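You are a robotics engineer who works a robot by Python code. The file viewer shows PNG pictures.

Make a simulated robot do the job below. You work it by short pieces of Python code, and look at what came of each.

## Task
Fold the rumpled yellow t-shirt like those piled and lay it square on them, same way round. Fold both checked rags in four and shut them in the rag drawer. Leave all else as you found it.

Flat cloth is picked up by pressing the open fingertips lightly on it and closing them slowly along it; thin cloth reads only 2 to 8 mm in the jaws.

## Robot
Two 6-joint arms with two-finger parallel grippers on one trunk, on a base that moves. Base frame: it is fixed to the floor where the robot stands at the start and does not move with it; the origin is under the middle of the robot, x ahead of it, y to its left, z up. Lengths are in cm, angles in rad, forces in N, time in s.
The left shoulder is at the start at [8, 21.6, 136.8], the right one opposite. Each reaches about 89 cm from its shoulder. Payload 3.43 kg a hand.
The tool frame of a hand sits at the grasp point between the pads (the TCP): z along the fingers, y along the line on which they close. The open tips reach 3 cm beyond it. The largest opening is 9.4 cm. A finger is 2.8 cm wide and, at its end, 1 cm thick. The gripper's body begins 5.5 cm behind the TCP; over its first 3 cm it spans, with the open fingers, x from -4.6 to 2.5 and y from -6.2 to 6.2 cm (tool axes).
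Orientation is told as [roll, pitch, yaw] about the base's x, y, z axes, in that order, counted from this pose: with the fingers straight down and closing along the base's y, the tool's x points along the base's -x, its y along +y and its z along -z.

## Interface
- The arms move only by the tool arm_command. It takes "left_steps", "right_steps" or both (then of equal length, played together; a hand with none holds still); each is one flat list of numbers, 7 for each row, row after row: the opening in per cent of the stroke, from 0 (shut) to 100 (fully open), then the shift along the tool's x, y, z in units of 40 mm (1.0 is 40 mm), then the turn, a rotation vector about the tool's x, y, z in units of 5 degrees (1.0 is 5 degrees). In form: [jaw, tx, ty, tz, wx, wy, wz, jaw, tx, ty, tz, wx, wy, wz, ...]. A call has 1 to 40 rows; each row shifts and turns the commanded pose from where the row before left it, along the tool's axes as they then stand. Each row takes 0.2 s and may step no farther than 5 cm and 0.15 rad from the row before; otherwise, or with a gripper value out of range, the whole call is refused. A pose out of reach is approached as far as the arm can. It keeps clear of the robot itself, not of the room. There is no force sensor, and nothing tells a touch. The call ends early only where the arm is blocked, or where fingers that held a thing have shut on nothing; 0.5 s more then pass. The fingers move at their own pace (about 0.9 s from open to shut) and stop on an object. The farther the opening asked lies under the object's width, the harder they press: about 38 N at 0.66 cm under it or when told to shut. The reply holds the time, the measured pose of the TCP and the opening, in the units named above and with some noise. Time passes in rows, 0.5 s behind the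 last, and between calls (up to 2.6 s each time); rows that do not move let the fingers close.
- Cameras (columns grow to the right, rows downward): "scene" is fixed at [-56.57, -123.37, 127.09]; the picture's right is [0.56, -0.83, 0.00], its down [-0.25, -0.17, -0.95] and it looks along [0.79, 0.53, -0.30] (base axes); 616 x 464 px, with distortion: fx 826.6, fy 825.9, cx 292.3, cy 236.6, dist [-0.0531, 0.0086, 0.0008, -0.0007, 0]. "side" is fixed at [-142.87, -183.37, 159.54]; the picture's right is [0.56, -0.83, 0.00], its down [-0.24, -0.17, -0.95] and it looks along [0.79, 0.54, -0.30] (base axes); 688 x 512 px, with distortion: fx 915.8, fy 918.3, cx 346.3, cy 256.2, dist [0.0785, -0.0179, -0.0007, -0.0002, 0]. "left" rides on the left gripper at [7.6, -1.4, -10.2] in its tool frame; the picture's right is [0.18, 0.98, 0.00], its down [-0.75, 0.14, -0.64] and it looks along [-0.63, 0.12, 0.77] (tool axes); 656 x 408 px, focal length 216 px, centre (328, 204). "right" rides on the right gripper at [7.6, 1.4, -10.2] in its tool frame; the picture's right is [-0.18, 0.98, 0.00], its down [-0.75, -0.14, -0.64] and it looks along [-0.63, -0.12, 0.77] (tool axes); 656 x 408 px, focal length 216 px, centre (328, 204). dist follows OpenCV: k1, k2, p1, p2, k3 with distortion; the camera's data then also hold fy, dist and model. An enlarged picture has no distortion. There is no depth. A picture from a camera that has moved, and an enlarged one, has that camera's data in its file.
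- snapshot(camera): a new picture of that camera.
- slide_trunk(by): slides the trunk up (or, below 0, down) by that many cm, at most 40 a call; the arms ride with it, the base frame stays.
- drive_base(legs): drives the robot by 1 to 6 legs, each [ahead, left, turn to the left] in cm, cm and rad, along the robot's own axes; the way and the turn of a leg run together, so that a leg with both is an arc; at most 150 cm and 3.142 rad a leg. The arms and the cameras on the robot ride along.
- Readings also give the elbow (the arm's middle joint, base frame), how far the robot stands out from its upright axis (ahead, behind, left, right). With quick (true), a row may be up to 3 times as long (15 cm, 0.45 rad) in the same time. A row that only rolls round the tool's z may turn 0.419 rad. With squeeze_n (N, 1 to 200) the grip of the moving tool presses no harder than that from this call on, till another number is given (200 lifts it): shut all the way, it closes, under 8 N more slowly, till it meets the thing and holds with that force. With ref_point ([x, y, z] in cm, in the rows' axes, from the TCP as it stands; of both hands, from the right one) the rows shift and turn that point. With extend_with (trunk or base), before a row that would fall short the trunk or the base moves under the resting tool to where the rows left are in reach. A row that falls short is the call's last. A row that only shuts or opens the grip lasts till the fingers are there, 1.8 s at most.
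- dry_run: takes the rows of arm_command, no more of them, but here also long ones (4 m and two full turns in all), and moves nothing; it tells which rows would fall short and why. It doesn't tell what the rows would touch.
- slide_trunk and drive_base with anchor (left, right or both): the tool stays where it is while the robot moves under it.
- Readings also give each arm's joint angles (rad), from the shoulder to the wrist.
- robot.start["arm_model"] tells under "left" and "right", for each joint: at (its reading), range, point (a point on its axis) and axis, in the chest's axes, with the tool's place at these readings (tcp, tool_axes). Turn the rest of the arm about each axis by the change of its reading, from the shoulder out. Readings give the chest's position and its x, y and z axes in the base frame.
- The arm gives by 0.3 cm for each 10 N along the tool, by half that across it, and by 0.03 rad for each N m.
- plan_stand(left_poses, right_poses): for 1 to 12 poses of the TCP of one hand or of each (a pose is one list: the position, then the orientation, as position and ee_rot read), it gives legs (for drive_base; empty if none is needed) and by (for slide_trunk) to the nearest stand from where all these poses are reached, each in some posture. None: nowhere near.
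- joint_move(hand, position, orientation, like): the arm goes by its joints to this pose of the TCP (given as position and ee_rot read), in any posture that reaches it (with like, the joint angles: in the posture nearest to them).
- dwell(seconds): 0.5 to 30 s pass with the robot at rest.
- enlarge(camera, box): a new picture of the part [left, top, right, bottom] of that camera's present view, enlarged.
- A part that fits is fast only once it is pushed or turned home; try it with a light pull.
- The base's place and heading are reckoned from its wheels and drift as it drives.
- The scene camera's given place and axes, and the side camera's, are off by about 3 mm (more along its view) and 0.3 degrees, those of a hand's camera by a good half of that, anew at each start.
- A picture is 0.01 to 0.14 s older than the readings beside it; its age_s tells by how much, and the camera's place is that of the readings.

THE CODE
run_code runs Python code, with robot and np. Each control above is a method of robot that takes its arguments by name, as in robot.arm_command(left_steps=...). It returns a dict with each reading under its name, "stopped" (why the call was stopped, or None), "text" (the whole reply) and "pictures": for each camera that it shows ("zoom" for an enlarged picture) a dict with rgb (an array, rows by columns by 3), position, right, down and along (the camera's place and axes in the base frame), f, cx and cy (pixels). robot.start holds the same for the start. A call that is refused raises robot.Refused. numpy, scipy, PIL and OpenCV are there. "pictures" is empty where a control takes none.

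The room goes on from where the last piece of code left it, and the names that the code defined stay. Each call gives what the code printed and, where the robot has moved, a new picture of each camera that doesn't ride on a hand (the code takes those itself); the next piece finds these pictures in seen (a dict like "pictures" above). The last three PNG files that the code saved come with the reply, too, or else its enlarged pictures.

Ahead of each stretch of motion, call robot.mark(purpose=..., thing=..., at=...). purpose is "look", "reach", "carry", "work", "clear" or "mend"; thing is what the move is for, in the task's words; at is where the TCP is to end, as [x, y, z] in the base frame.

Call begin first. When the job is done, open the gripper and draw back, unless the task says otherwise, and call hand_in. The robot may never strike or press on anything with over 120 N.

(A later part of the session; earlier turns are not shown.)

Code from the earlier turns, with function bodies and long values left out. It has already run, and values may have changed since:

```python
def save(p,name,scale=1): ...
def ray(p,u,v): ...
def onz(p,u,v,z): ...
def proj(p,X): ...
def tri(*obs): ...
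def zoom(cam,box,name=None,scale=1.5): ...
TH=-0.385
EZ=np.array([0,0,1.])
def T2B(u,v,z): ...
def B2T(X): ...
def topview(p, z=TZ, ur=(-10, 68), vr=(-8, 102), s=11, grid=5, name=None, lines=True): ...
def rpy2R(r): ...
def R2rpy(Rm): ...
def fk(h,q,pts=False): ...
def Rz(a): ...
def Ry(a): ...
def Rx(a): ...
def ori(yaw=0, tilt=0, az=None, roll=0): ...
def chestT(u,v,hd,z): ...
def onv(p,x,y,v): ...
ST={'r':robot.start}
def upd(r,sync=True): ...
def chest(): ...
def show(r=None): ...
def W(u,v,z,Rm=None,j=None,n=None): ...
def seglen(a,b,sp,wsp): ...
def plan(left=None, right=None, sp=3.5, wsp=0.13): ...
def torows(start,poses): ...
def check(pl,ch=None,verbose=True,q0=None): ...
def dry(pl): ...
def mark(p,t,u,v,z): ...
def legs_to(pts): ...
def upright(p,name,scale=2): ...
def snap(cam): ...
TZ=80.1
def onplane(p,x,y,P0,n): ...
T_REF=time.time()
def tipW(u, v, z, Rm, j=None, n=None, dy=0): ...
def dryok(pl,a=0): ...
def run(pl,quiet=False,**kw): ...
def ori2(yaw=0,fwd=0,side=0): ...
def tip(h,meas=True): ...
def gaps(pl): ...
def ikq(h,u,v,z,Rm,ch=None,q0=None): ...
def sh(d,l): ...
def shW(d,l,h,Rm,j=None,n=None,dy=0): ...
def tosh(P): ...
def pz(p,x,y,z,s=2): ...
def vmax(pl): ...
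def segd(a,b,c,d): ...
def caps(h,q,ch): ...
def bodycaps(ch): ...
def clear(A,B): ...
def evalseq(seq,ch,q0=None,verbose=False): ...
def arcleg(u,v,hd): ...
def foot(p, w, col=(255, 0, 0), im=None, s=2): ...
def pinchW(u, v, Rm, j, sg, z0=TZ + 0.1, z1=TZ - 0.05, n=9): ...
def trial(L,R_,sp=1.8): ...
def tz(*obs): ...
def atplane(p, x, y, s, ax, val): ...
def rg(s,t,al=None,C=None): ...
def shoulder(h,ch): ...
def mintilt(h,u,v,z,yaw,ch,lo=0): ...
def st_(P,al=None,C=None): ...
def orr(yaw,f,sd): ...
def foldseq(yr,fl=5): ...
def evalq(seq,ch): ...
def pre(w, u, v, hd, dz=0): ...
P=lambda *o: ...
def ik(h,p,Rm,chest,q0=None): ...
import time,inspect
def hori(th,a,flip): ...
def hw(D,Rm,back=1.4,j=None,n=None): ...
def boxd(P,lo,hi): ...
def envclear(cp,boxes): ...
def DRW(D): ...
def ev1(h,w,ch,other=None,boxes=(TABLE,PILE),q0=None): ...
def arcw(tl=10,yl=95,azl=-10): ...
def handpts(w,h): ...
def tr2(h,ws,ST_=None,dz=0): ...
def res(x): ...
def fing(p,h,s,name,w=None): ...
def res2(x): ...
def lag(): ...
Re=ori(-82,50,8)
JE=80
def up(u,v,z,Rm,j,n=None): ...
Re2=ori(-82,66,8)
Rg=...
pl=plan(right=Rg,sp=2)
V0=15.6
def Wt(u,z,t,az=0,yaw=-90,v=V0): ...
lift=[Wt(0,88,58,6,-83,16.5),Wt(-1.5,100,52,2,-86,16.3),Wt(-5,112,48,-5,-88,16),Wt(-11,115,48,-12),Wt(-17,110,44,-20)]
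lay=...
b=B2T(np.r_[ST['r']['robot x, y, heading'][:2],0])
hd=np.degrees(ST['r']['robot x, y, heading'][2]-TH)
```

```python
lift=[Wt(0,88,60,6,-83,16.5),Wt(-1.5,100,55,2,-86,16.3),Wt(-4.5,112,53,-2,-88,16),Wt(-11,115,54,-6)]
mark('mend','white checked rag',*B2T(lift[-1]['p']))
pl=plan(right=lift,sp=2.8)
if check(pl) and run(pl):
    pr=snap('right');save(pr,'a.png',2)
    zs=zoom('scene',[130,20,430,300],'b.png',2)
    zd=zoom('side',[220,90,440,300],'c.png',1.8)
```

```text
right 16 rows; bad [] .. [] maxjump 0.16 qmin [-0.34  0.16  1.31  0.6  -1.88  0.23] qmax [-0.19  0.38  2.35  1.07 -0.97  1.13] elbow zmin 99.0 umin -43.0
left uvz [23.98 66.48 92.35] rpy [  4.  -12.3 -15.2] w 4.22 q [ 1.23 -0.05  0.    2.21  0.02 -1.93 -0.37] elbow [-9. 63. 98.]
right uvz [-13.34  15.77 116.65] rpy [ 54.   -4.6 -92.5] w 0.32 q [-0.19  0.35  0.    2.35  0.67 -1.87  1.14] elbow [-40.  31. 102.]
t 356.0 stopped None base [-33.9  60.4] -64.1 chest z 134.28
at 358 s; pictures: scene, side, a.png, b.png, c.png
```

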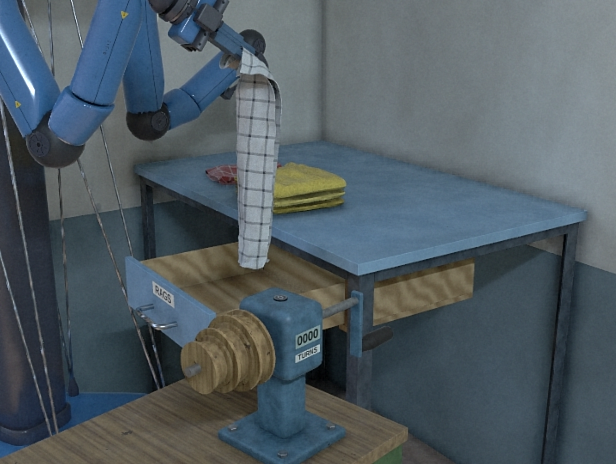

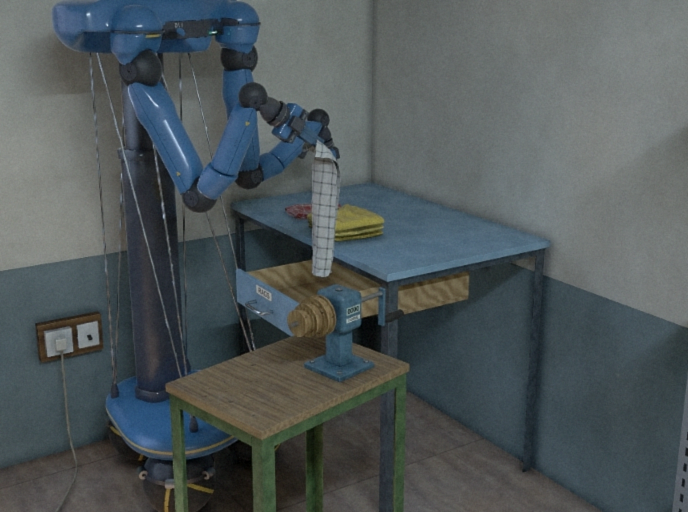

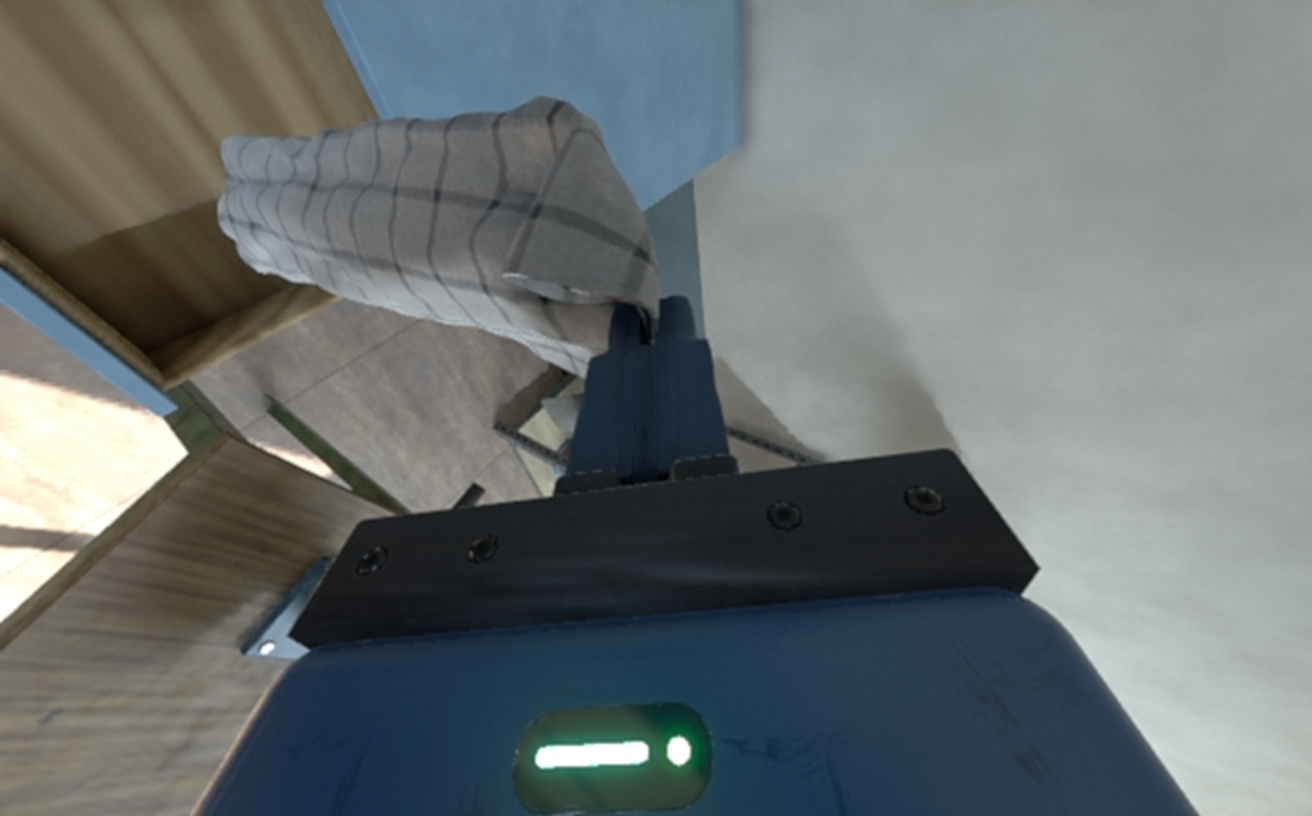

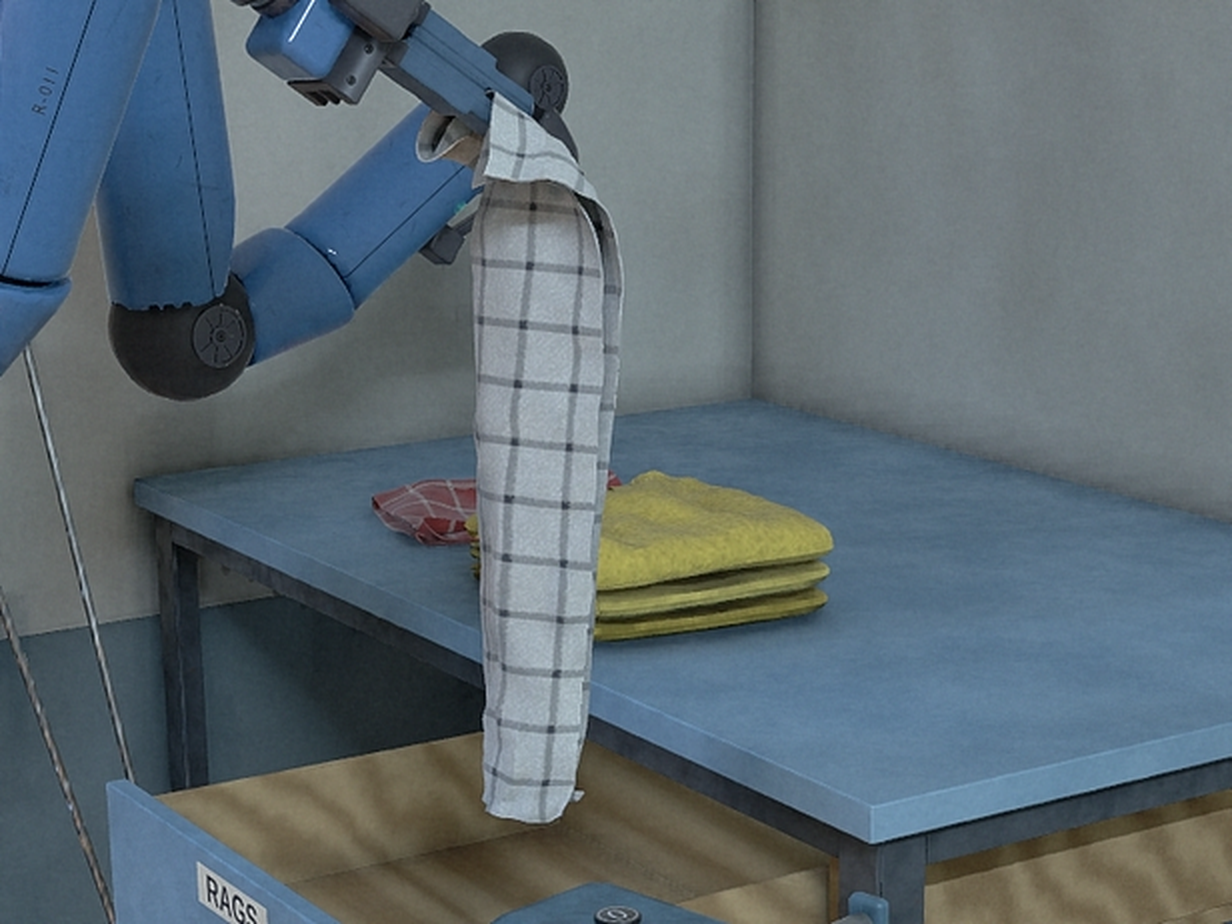

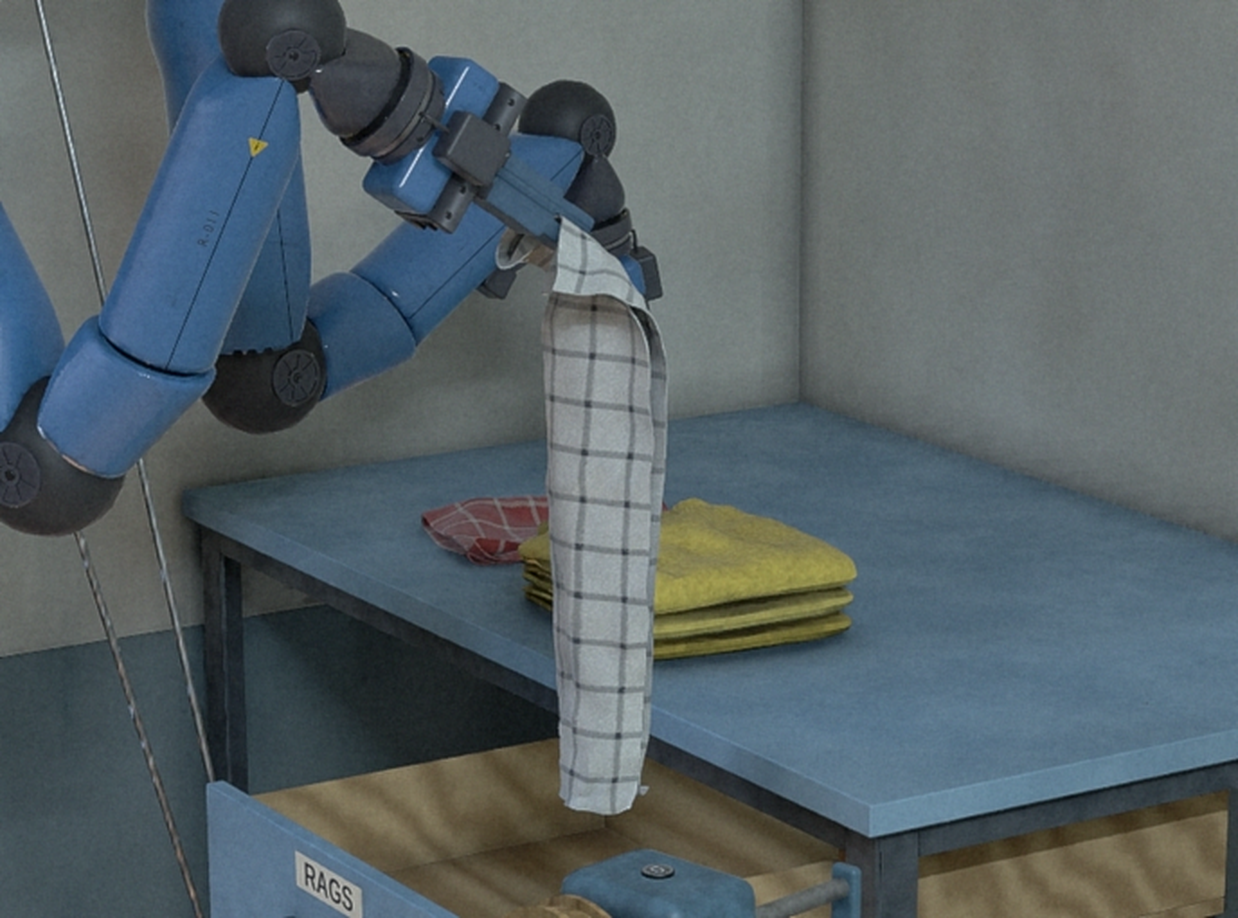

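```python
zb=zoom('scene',[220,225,290,280],'a.png',1.6)
zr=zoom('right',[90,30,340,200],'b.png',2)
zt=zoom('scene',[210,30,300,110],'c.png',1.6)
print(tz((pr,220,207,2),(zs,487,812,2)),tz((pr,248,266,2),(zs,560,818,2)),tz((pr,226,140,2),(zs,583,793,2)))
print(atplane(zs,520,822,2,1,14.),tip('right'),(time.time()-T_REF)/60)
```

```text
(array([-13.09,  17.28,  77.03]), array([0.22, 0.22])) (array([-12.95,  12.6 ,  77.62]), array([1.29, 1.29])) (array([-7.76, 19.65, 75.86]), array([1.94, 1.94]))
[-13.2  14.   77.4] [-10.92143057  15.5264829  114.89354757] 128.81156758069991
at 360 s; pictures: a.png, b.png, c.png
```

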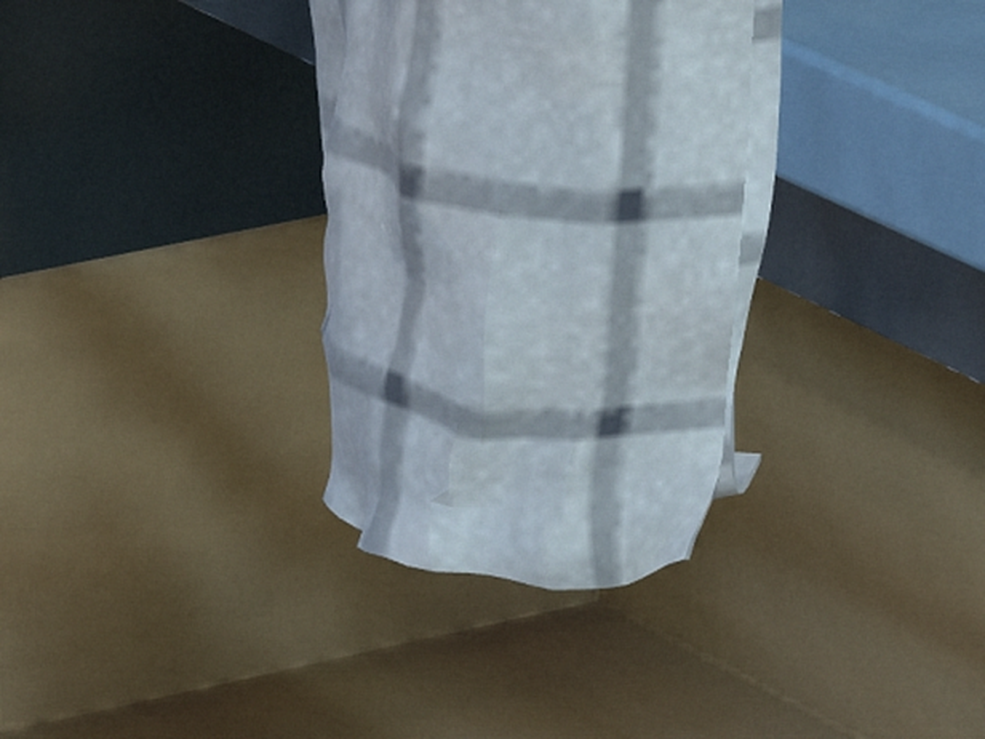

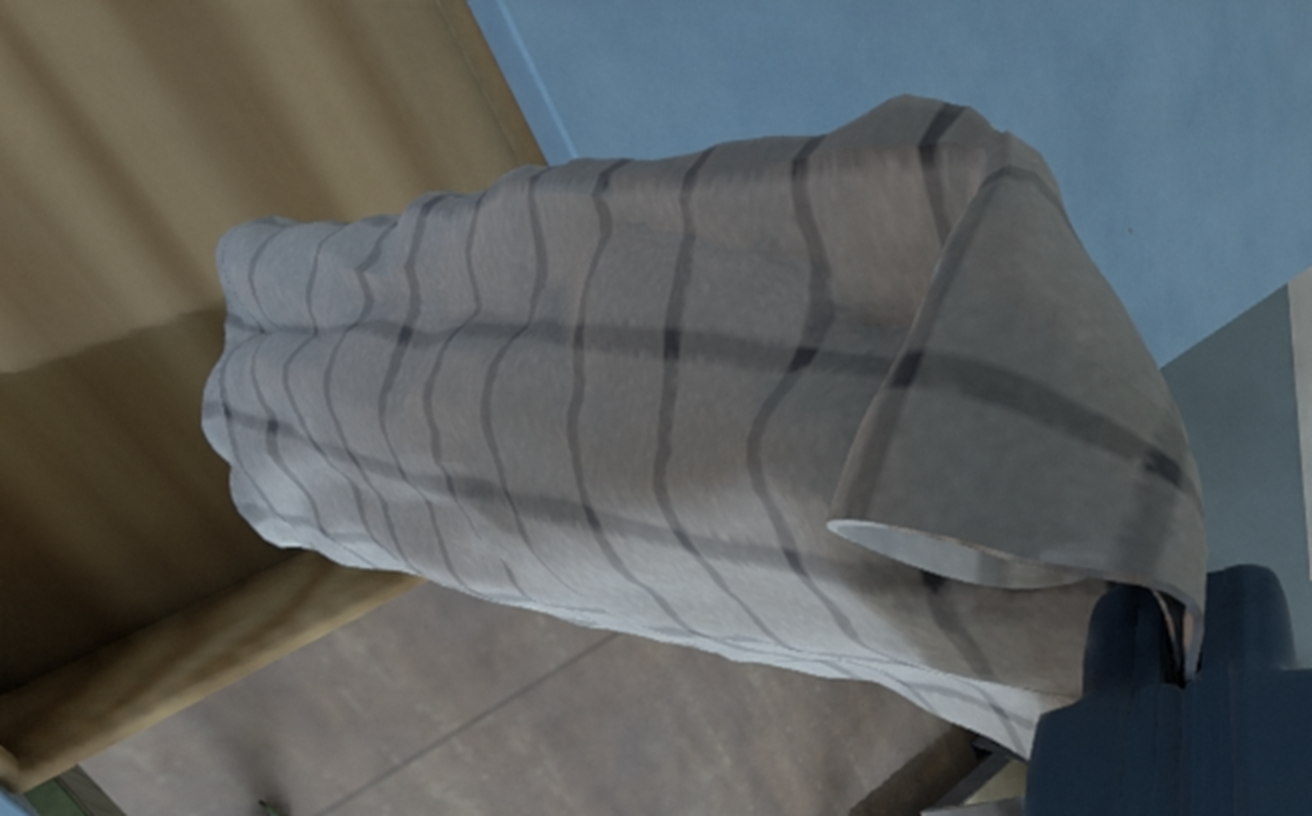

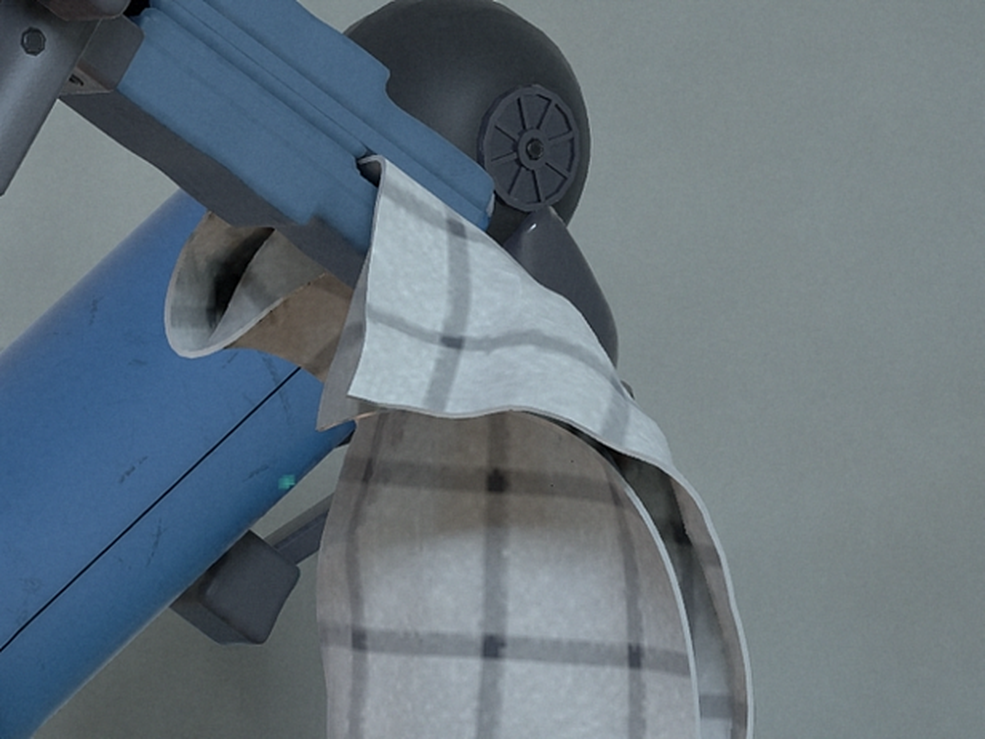

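```python
V0=15.6
lay1=[Wt(-16.5,111.5,48,-10),Wt(-19.6,107.5,43,-14),Wt(-20,105,40,-14),Wt(-19,103,37,-13),Wt(-16.5,100.8,33,-12),Wt(-9,93.6,22,-8)]
mark('work','white checked rag',-18.5,15.6,71.4)
pl=plan(right=lay1,sp=1.7)
if check(pl) and run(pl):
    pr=snap('right');save(pr,'a.png',2)
    zs=zoom('scene',[130,110,380,340],'b.png',2)
    topview(pr,67.3,(-28,8),(4,40),25,2,'c.png')
```

```text
right 20 rows; bad [] .. [] maxjump 0.06 qmin [-0.41  0.12  1.9   0.21 -1.98  0.88] qmax [-0.08  0.33  2.46  0.67 -1.84  1.12] elbow zmin 99.0 umin -45.0
left uvz [23.99 66.49 92.34] rpy [  4.  -12.3 -15.2] w 4.22 q [ 1.23 -0.05  0.    2.21  0.02 -1.93 -0.37] elbow [-9. 63. 98.]
right uvz [-10.03  15.7   96.25] rpy [ 21.9  -3.  -90.6] w 0.32 q [-0.41  0.28  0.    1.89  0.21 -1.83  0.96] elbow [-39.  35. 100.]
t 364.2 stopped None base [-33.9  60.4] -64.1 chest z 134.28
at 365 s; pictures: scene, side, a.png, b.png, c.png
```

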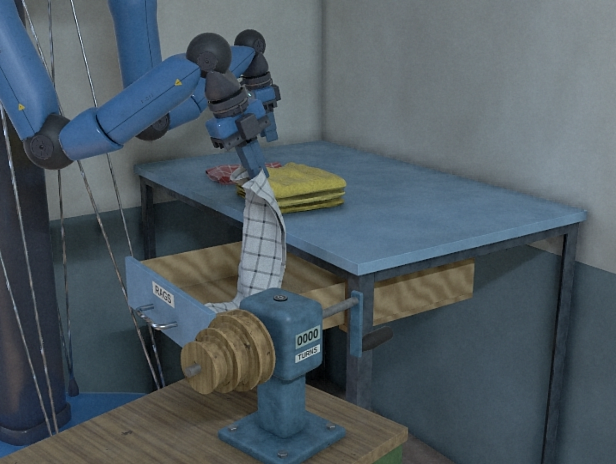

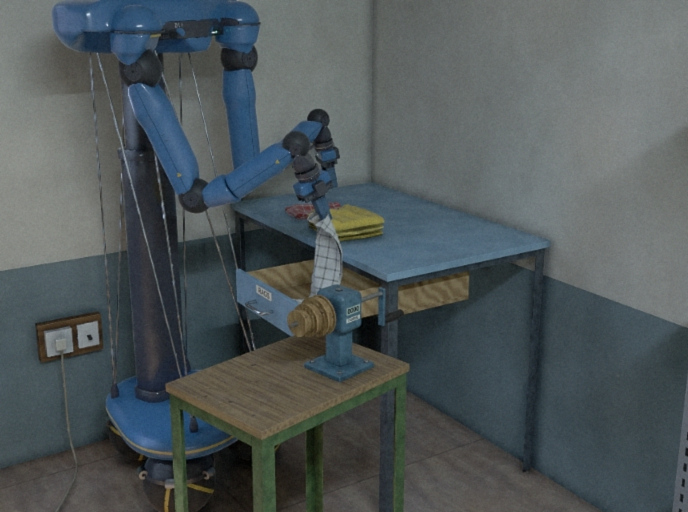

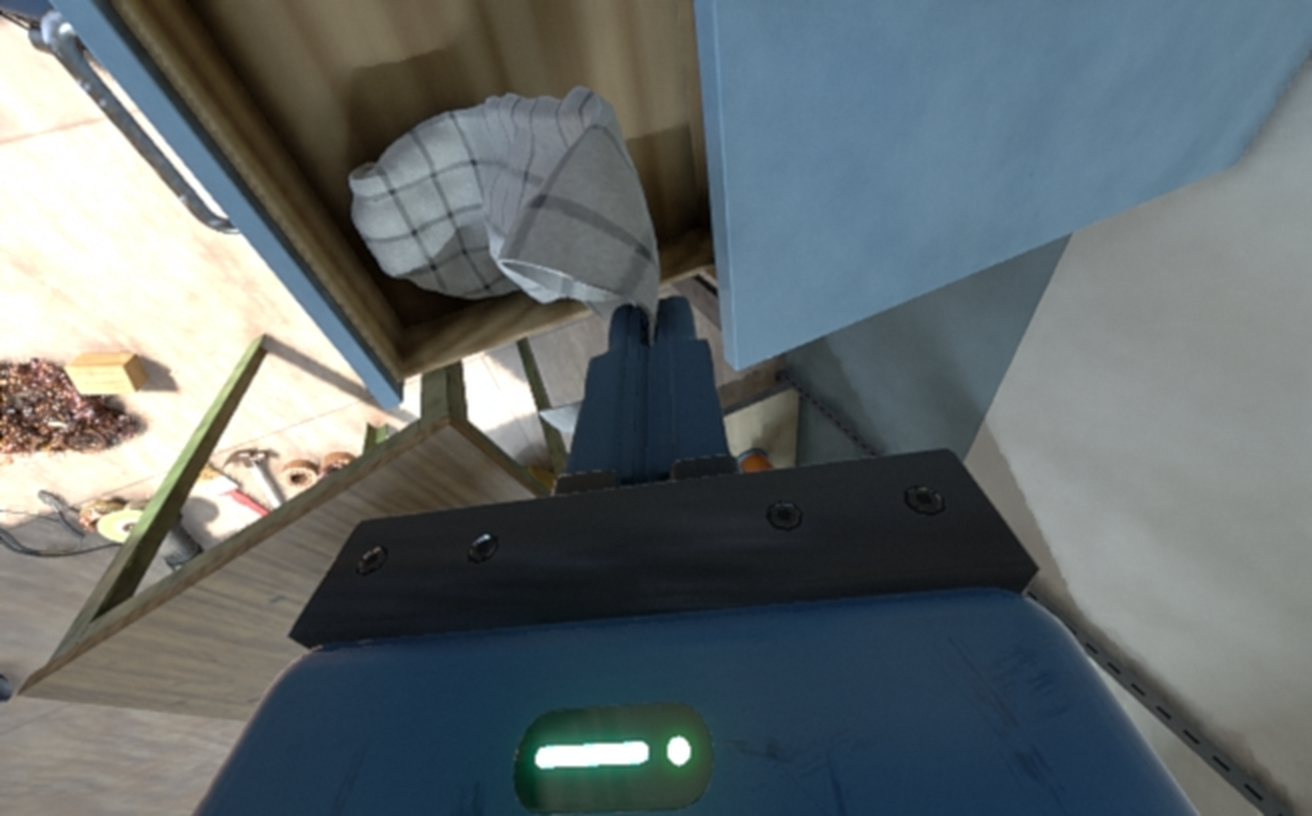

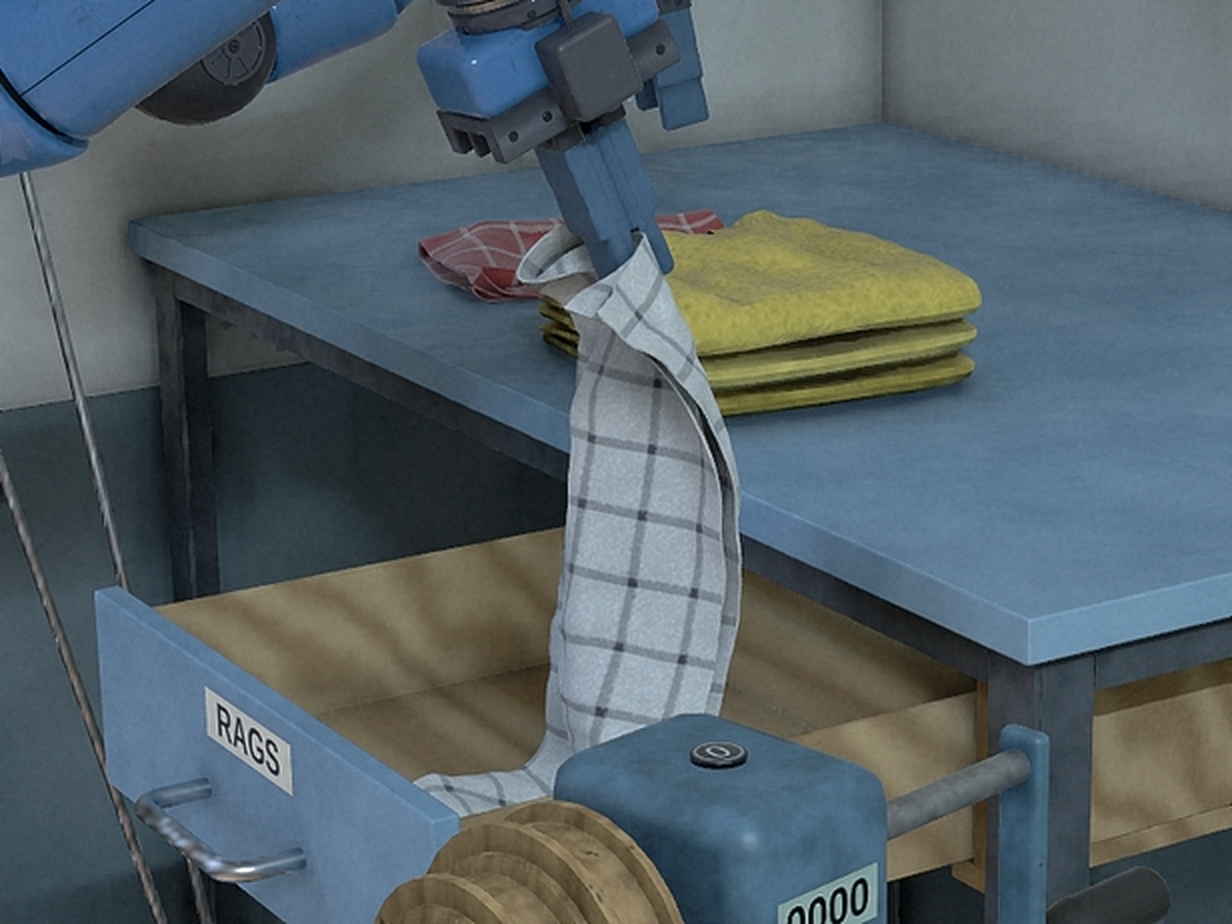

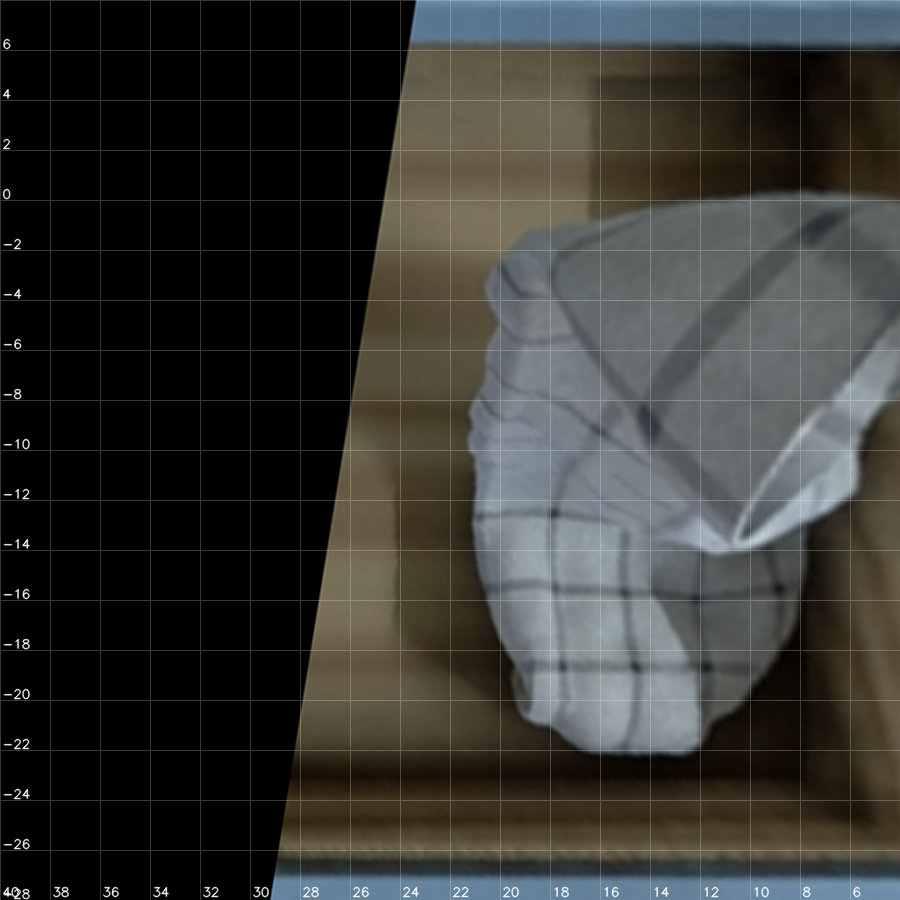

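```python
zr=zoom('right',[160,40,280,160],'a.png',2)
zb=zoom('scene',[195,280,265,330],'b.png',1.6)
print(tz((pr,353,175,2),(zs,420,780,2)))
```

```text
(array([-19.7 ,  19.35,  70.28]), array([0.09, 0.09]))
at 365 s; pictures: a.png, b.png
```

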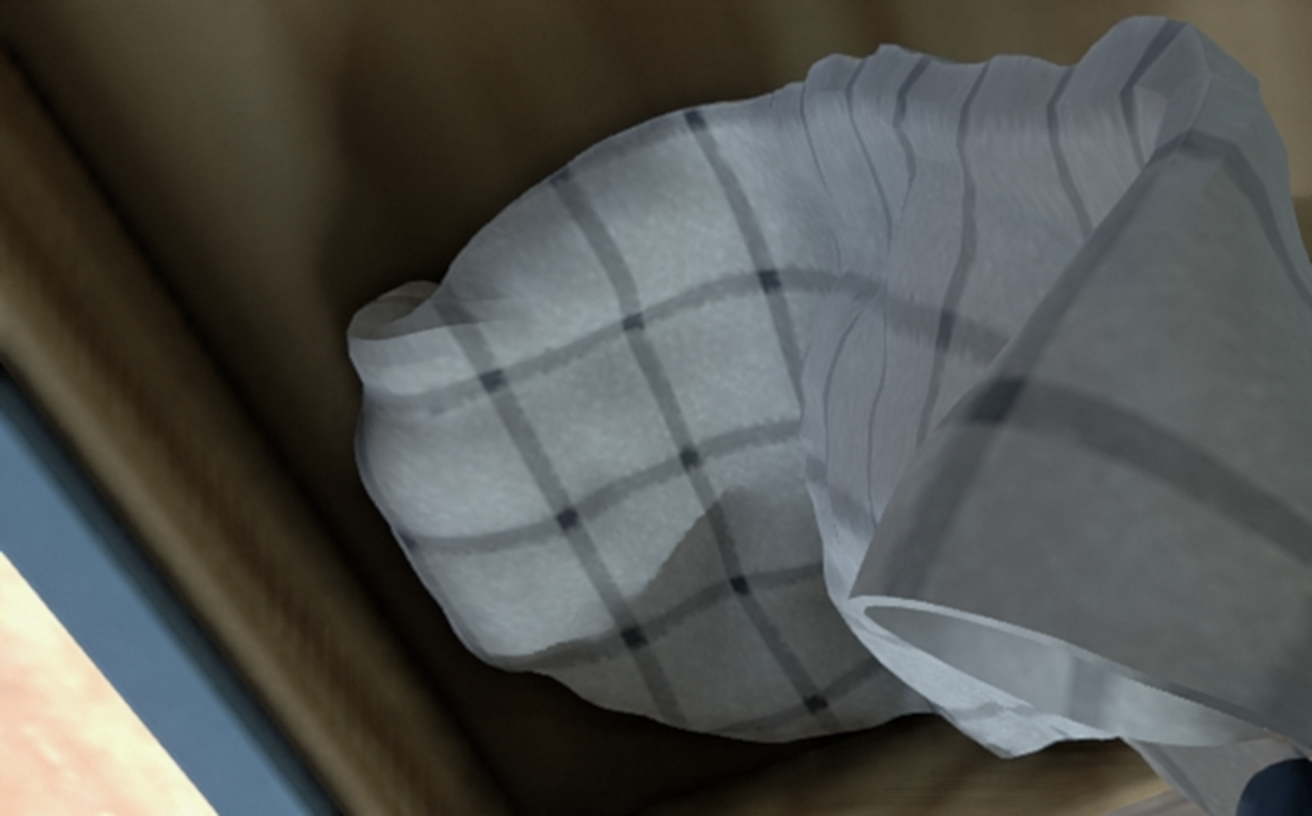

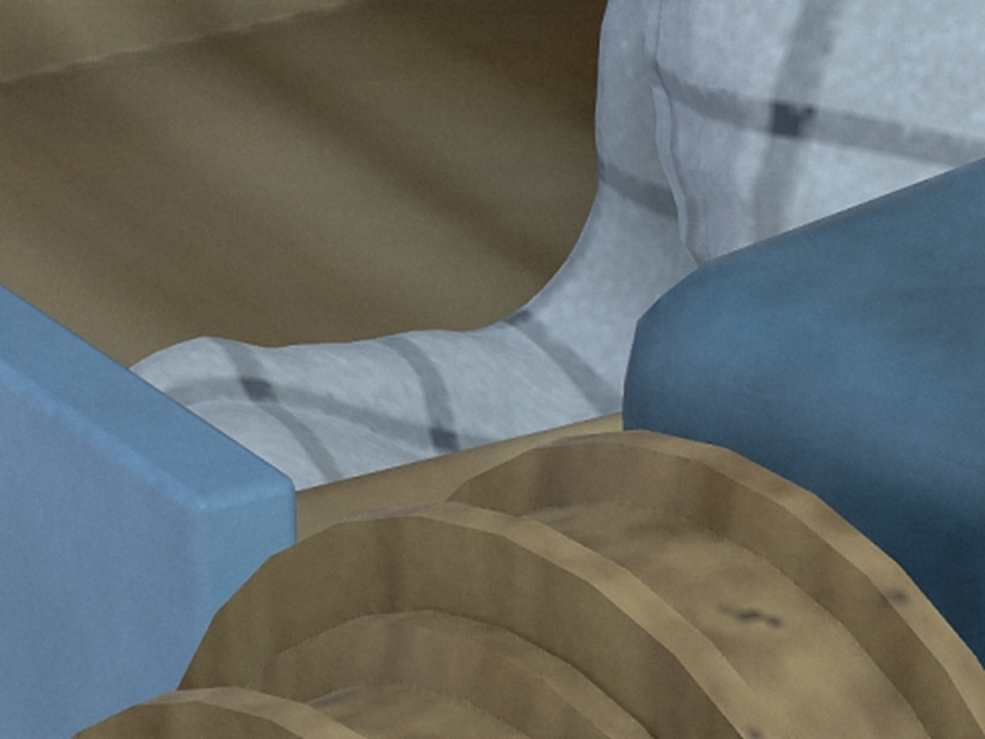

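```python
pl=plan(right=[Wt(-4.6,94,19,-8,v=17.2)],sp=1.2)
if check(pl) and run(pl):
    pr=snap('right');save(pr,'a.png',2)
    zr=zoom('right',[150,30,290,170],'b.png',2)
    topview(pr,67.3,(-28,8),(4,40),25,2,'c.png')
```

```text
right 5 rows; bad [] .. [] maxjump 0.03 qmin [-0.52  0.3   1.78  0.15 -1.85  0.97] qmax [-0.43  0.37  1.87  0.2  -1.84  1.03] elbow zmin 101.0 umin -39.0
left uvz [23.98 66.47 92.34] rpy [  4.  -12.3 -15.2] w 4.22 q [ 1.23 -0.05  0.    2.21  0.02 -1.93 -0.37] elbow [-9. 63. 98.]
right uvz [-5.51 17.27 96.7 ] rpy [ 19.1  -2.7 -90.5] w 0.32 q [-0.52  0.37  0.    1.78  0.15 -1.84  1.03] elbow [-36.  34. 102.]
t 366.2 stopped None base [-33.9  60.4] -64.1 chest z 134.28
at 367 s; pictures: scene, side, a.png, b.png, c.png
```

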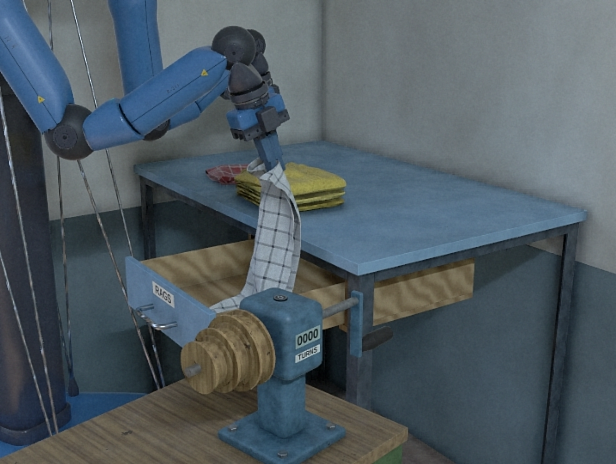

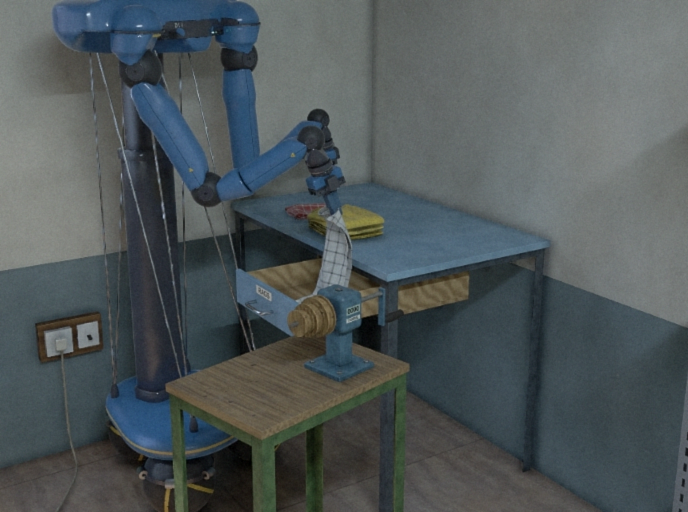

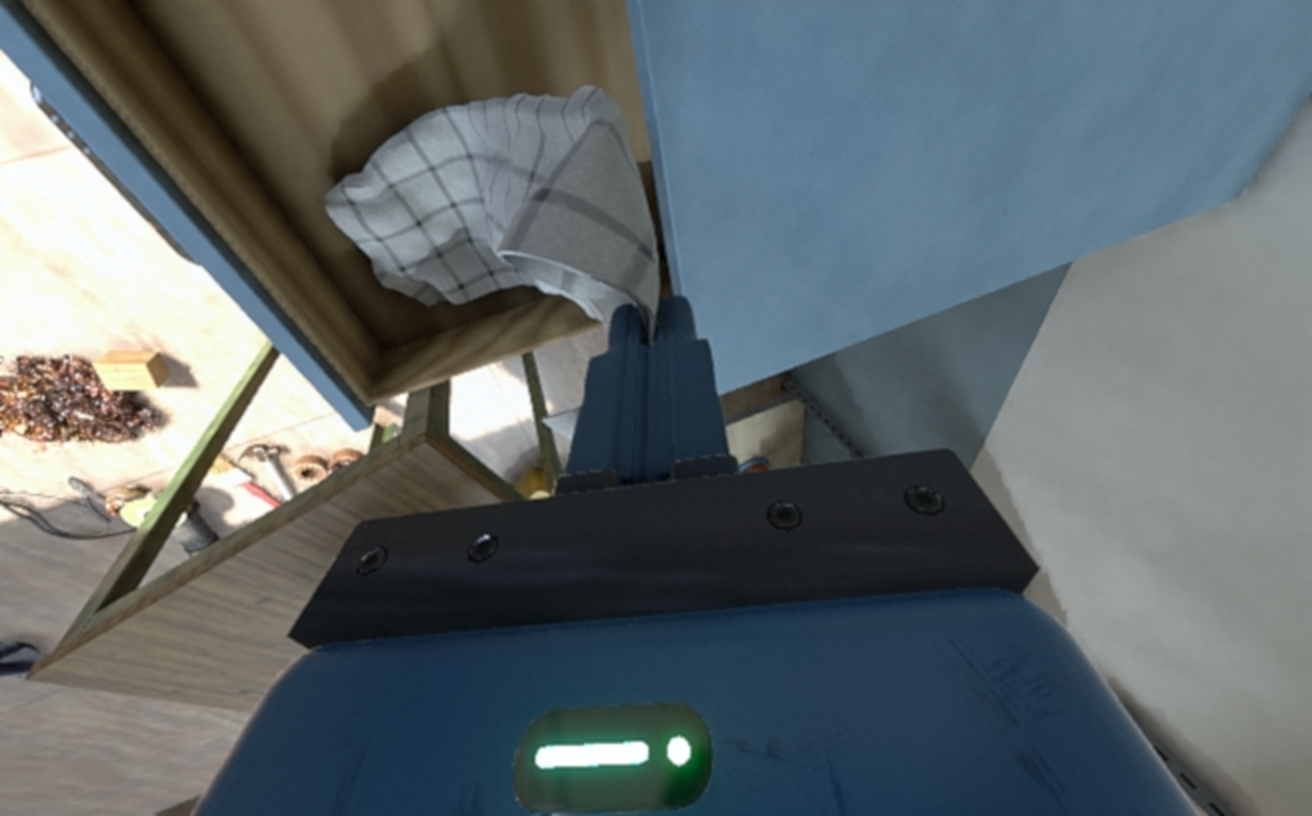

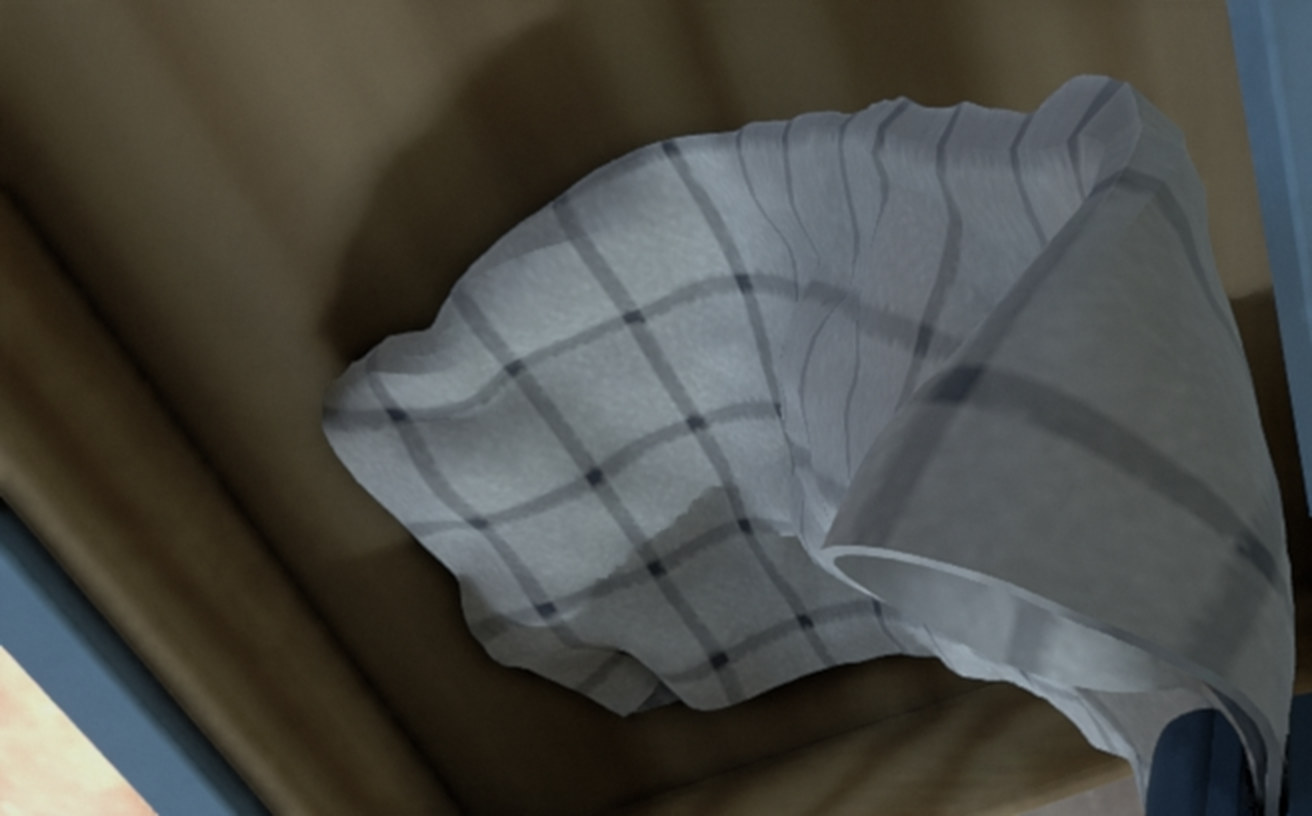

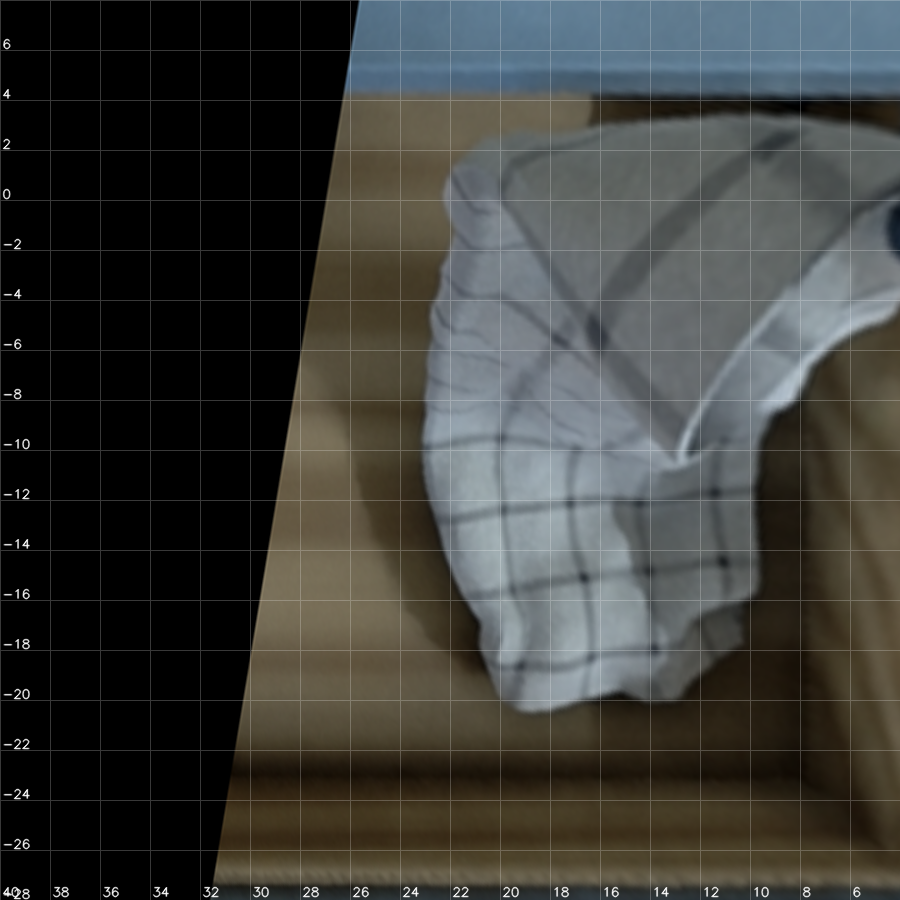

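```python
pl=plan(right=[Wt(-1.6,94,17,-8,v=15.8)],sp=1.1)
if check(pl) and run(pl):
    pr=snap('right')
    zr=zoom('right',[150,30,290,170],'a.png',2)
    topview(pr,67.3,(-28,8),(4,40),25,2,'b.png')
    zs=zoom('scene',[180,140,380,340],'c.png',2)
```

```text
right 4 rows; bad [] .. [] maxjump 0.04 qmin [-0.53  0.4   1.62  0.13 -1.84  1.04] qmax [-0.52  0.48  1.74  0.15 -1.82  1.04] elbow zmin 102.0 umin -35.0
left uvz [24.   66.47 92.32] rpy [  4.  -12.3 -15.2] w 4.22 q [ 1.23 -0.05  0.    2.21  0.02 -1.93 -0.37] elbow [-9. 63. 98.]
right uvz [-2.46 15.8  96.84] rpy [ 16.9  -2.6 -90.5] w 0.32 q [-0.53  0.48  0.    1.62  0.13 -1.82  1.04] elbow [-33.  33. 104.]
t 368.2 stopped None base [-33.9  60.4] -64.1 chest z 134.28
at 368 s; pictures: scene, side, a.png, b.png, c.png
```

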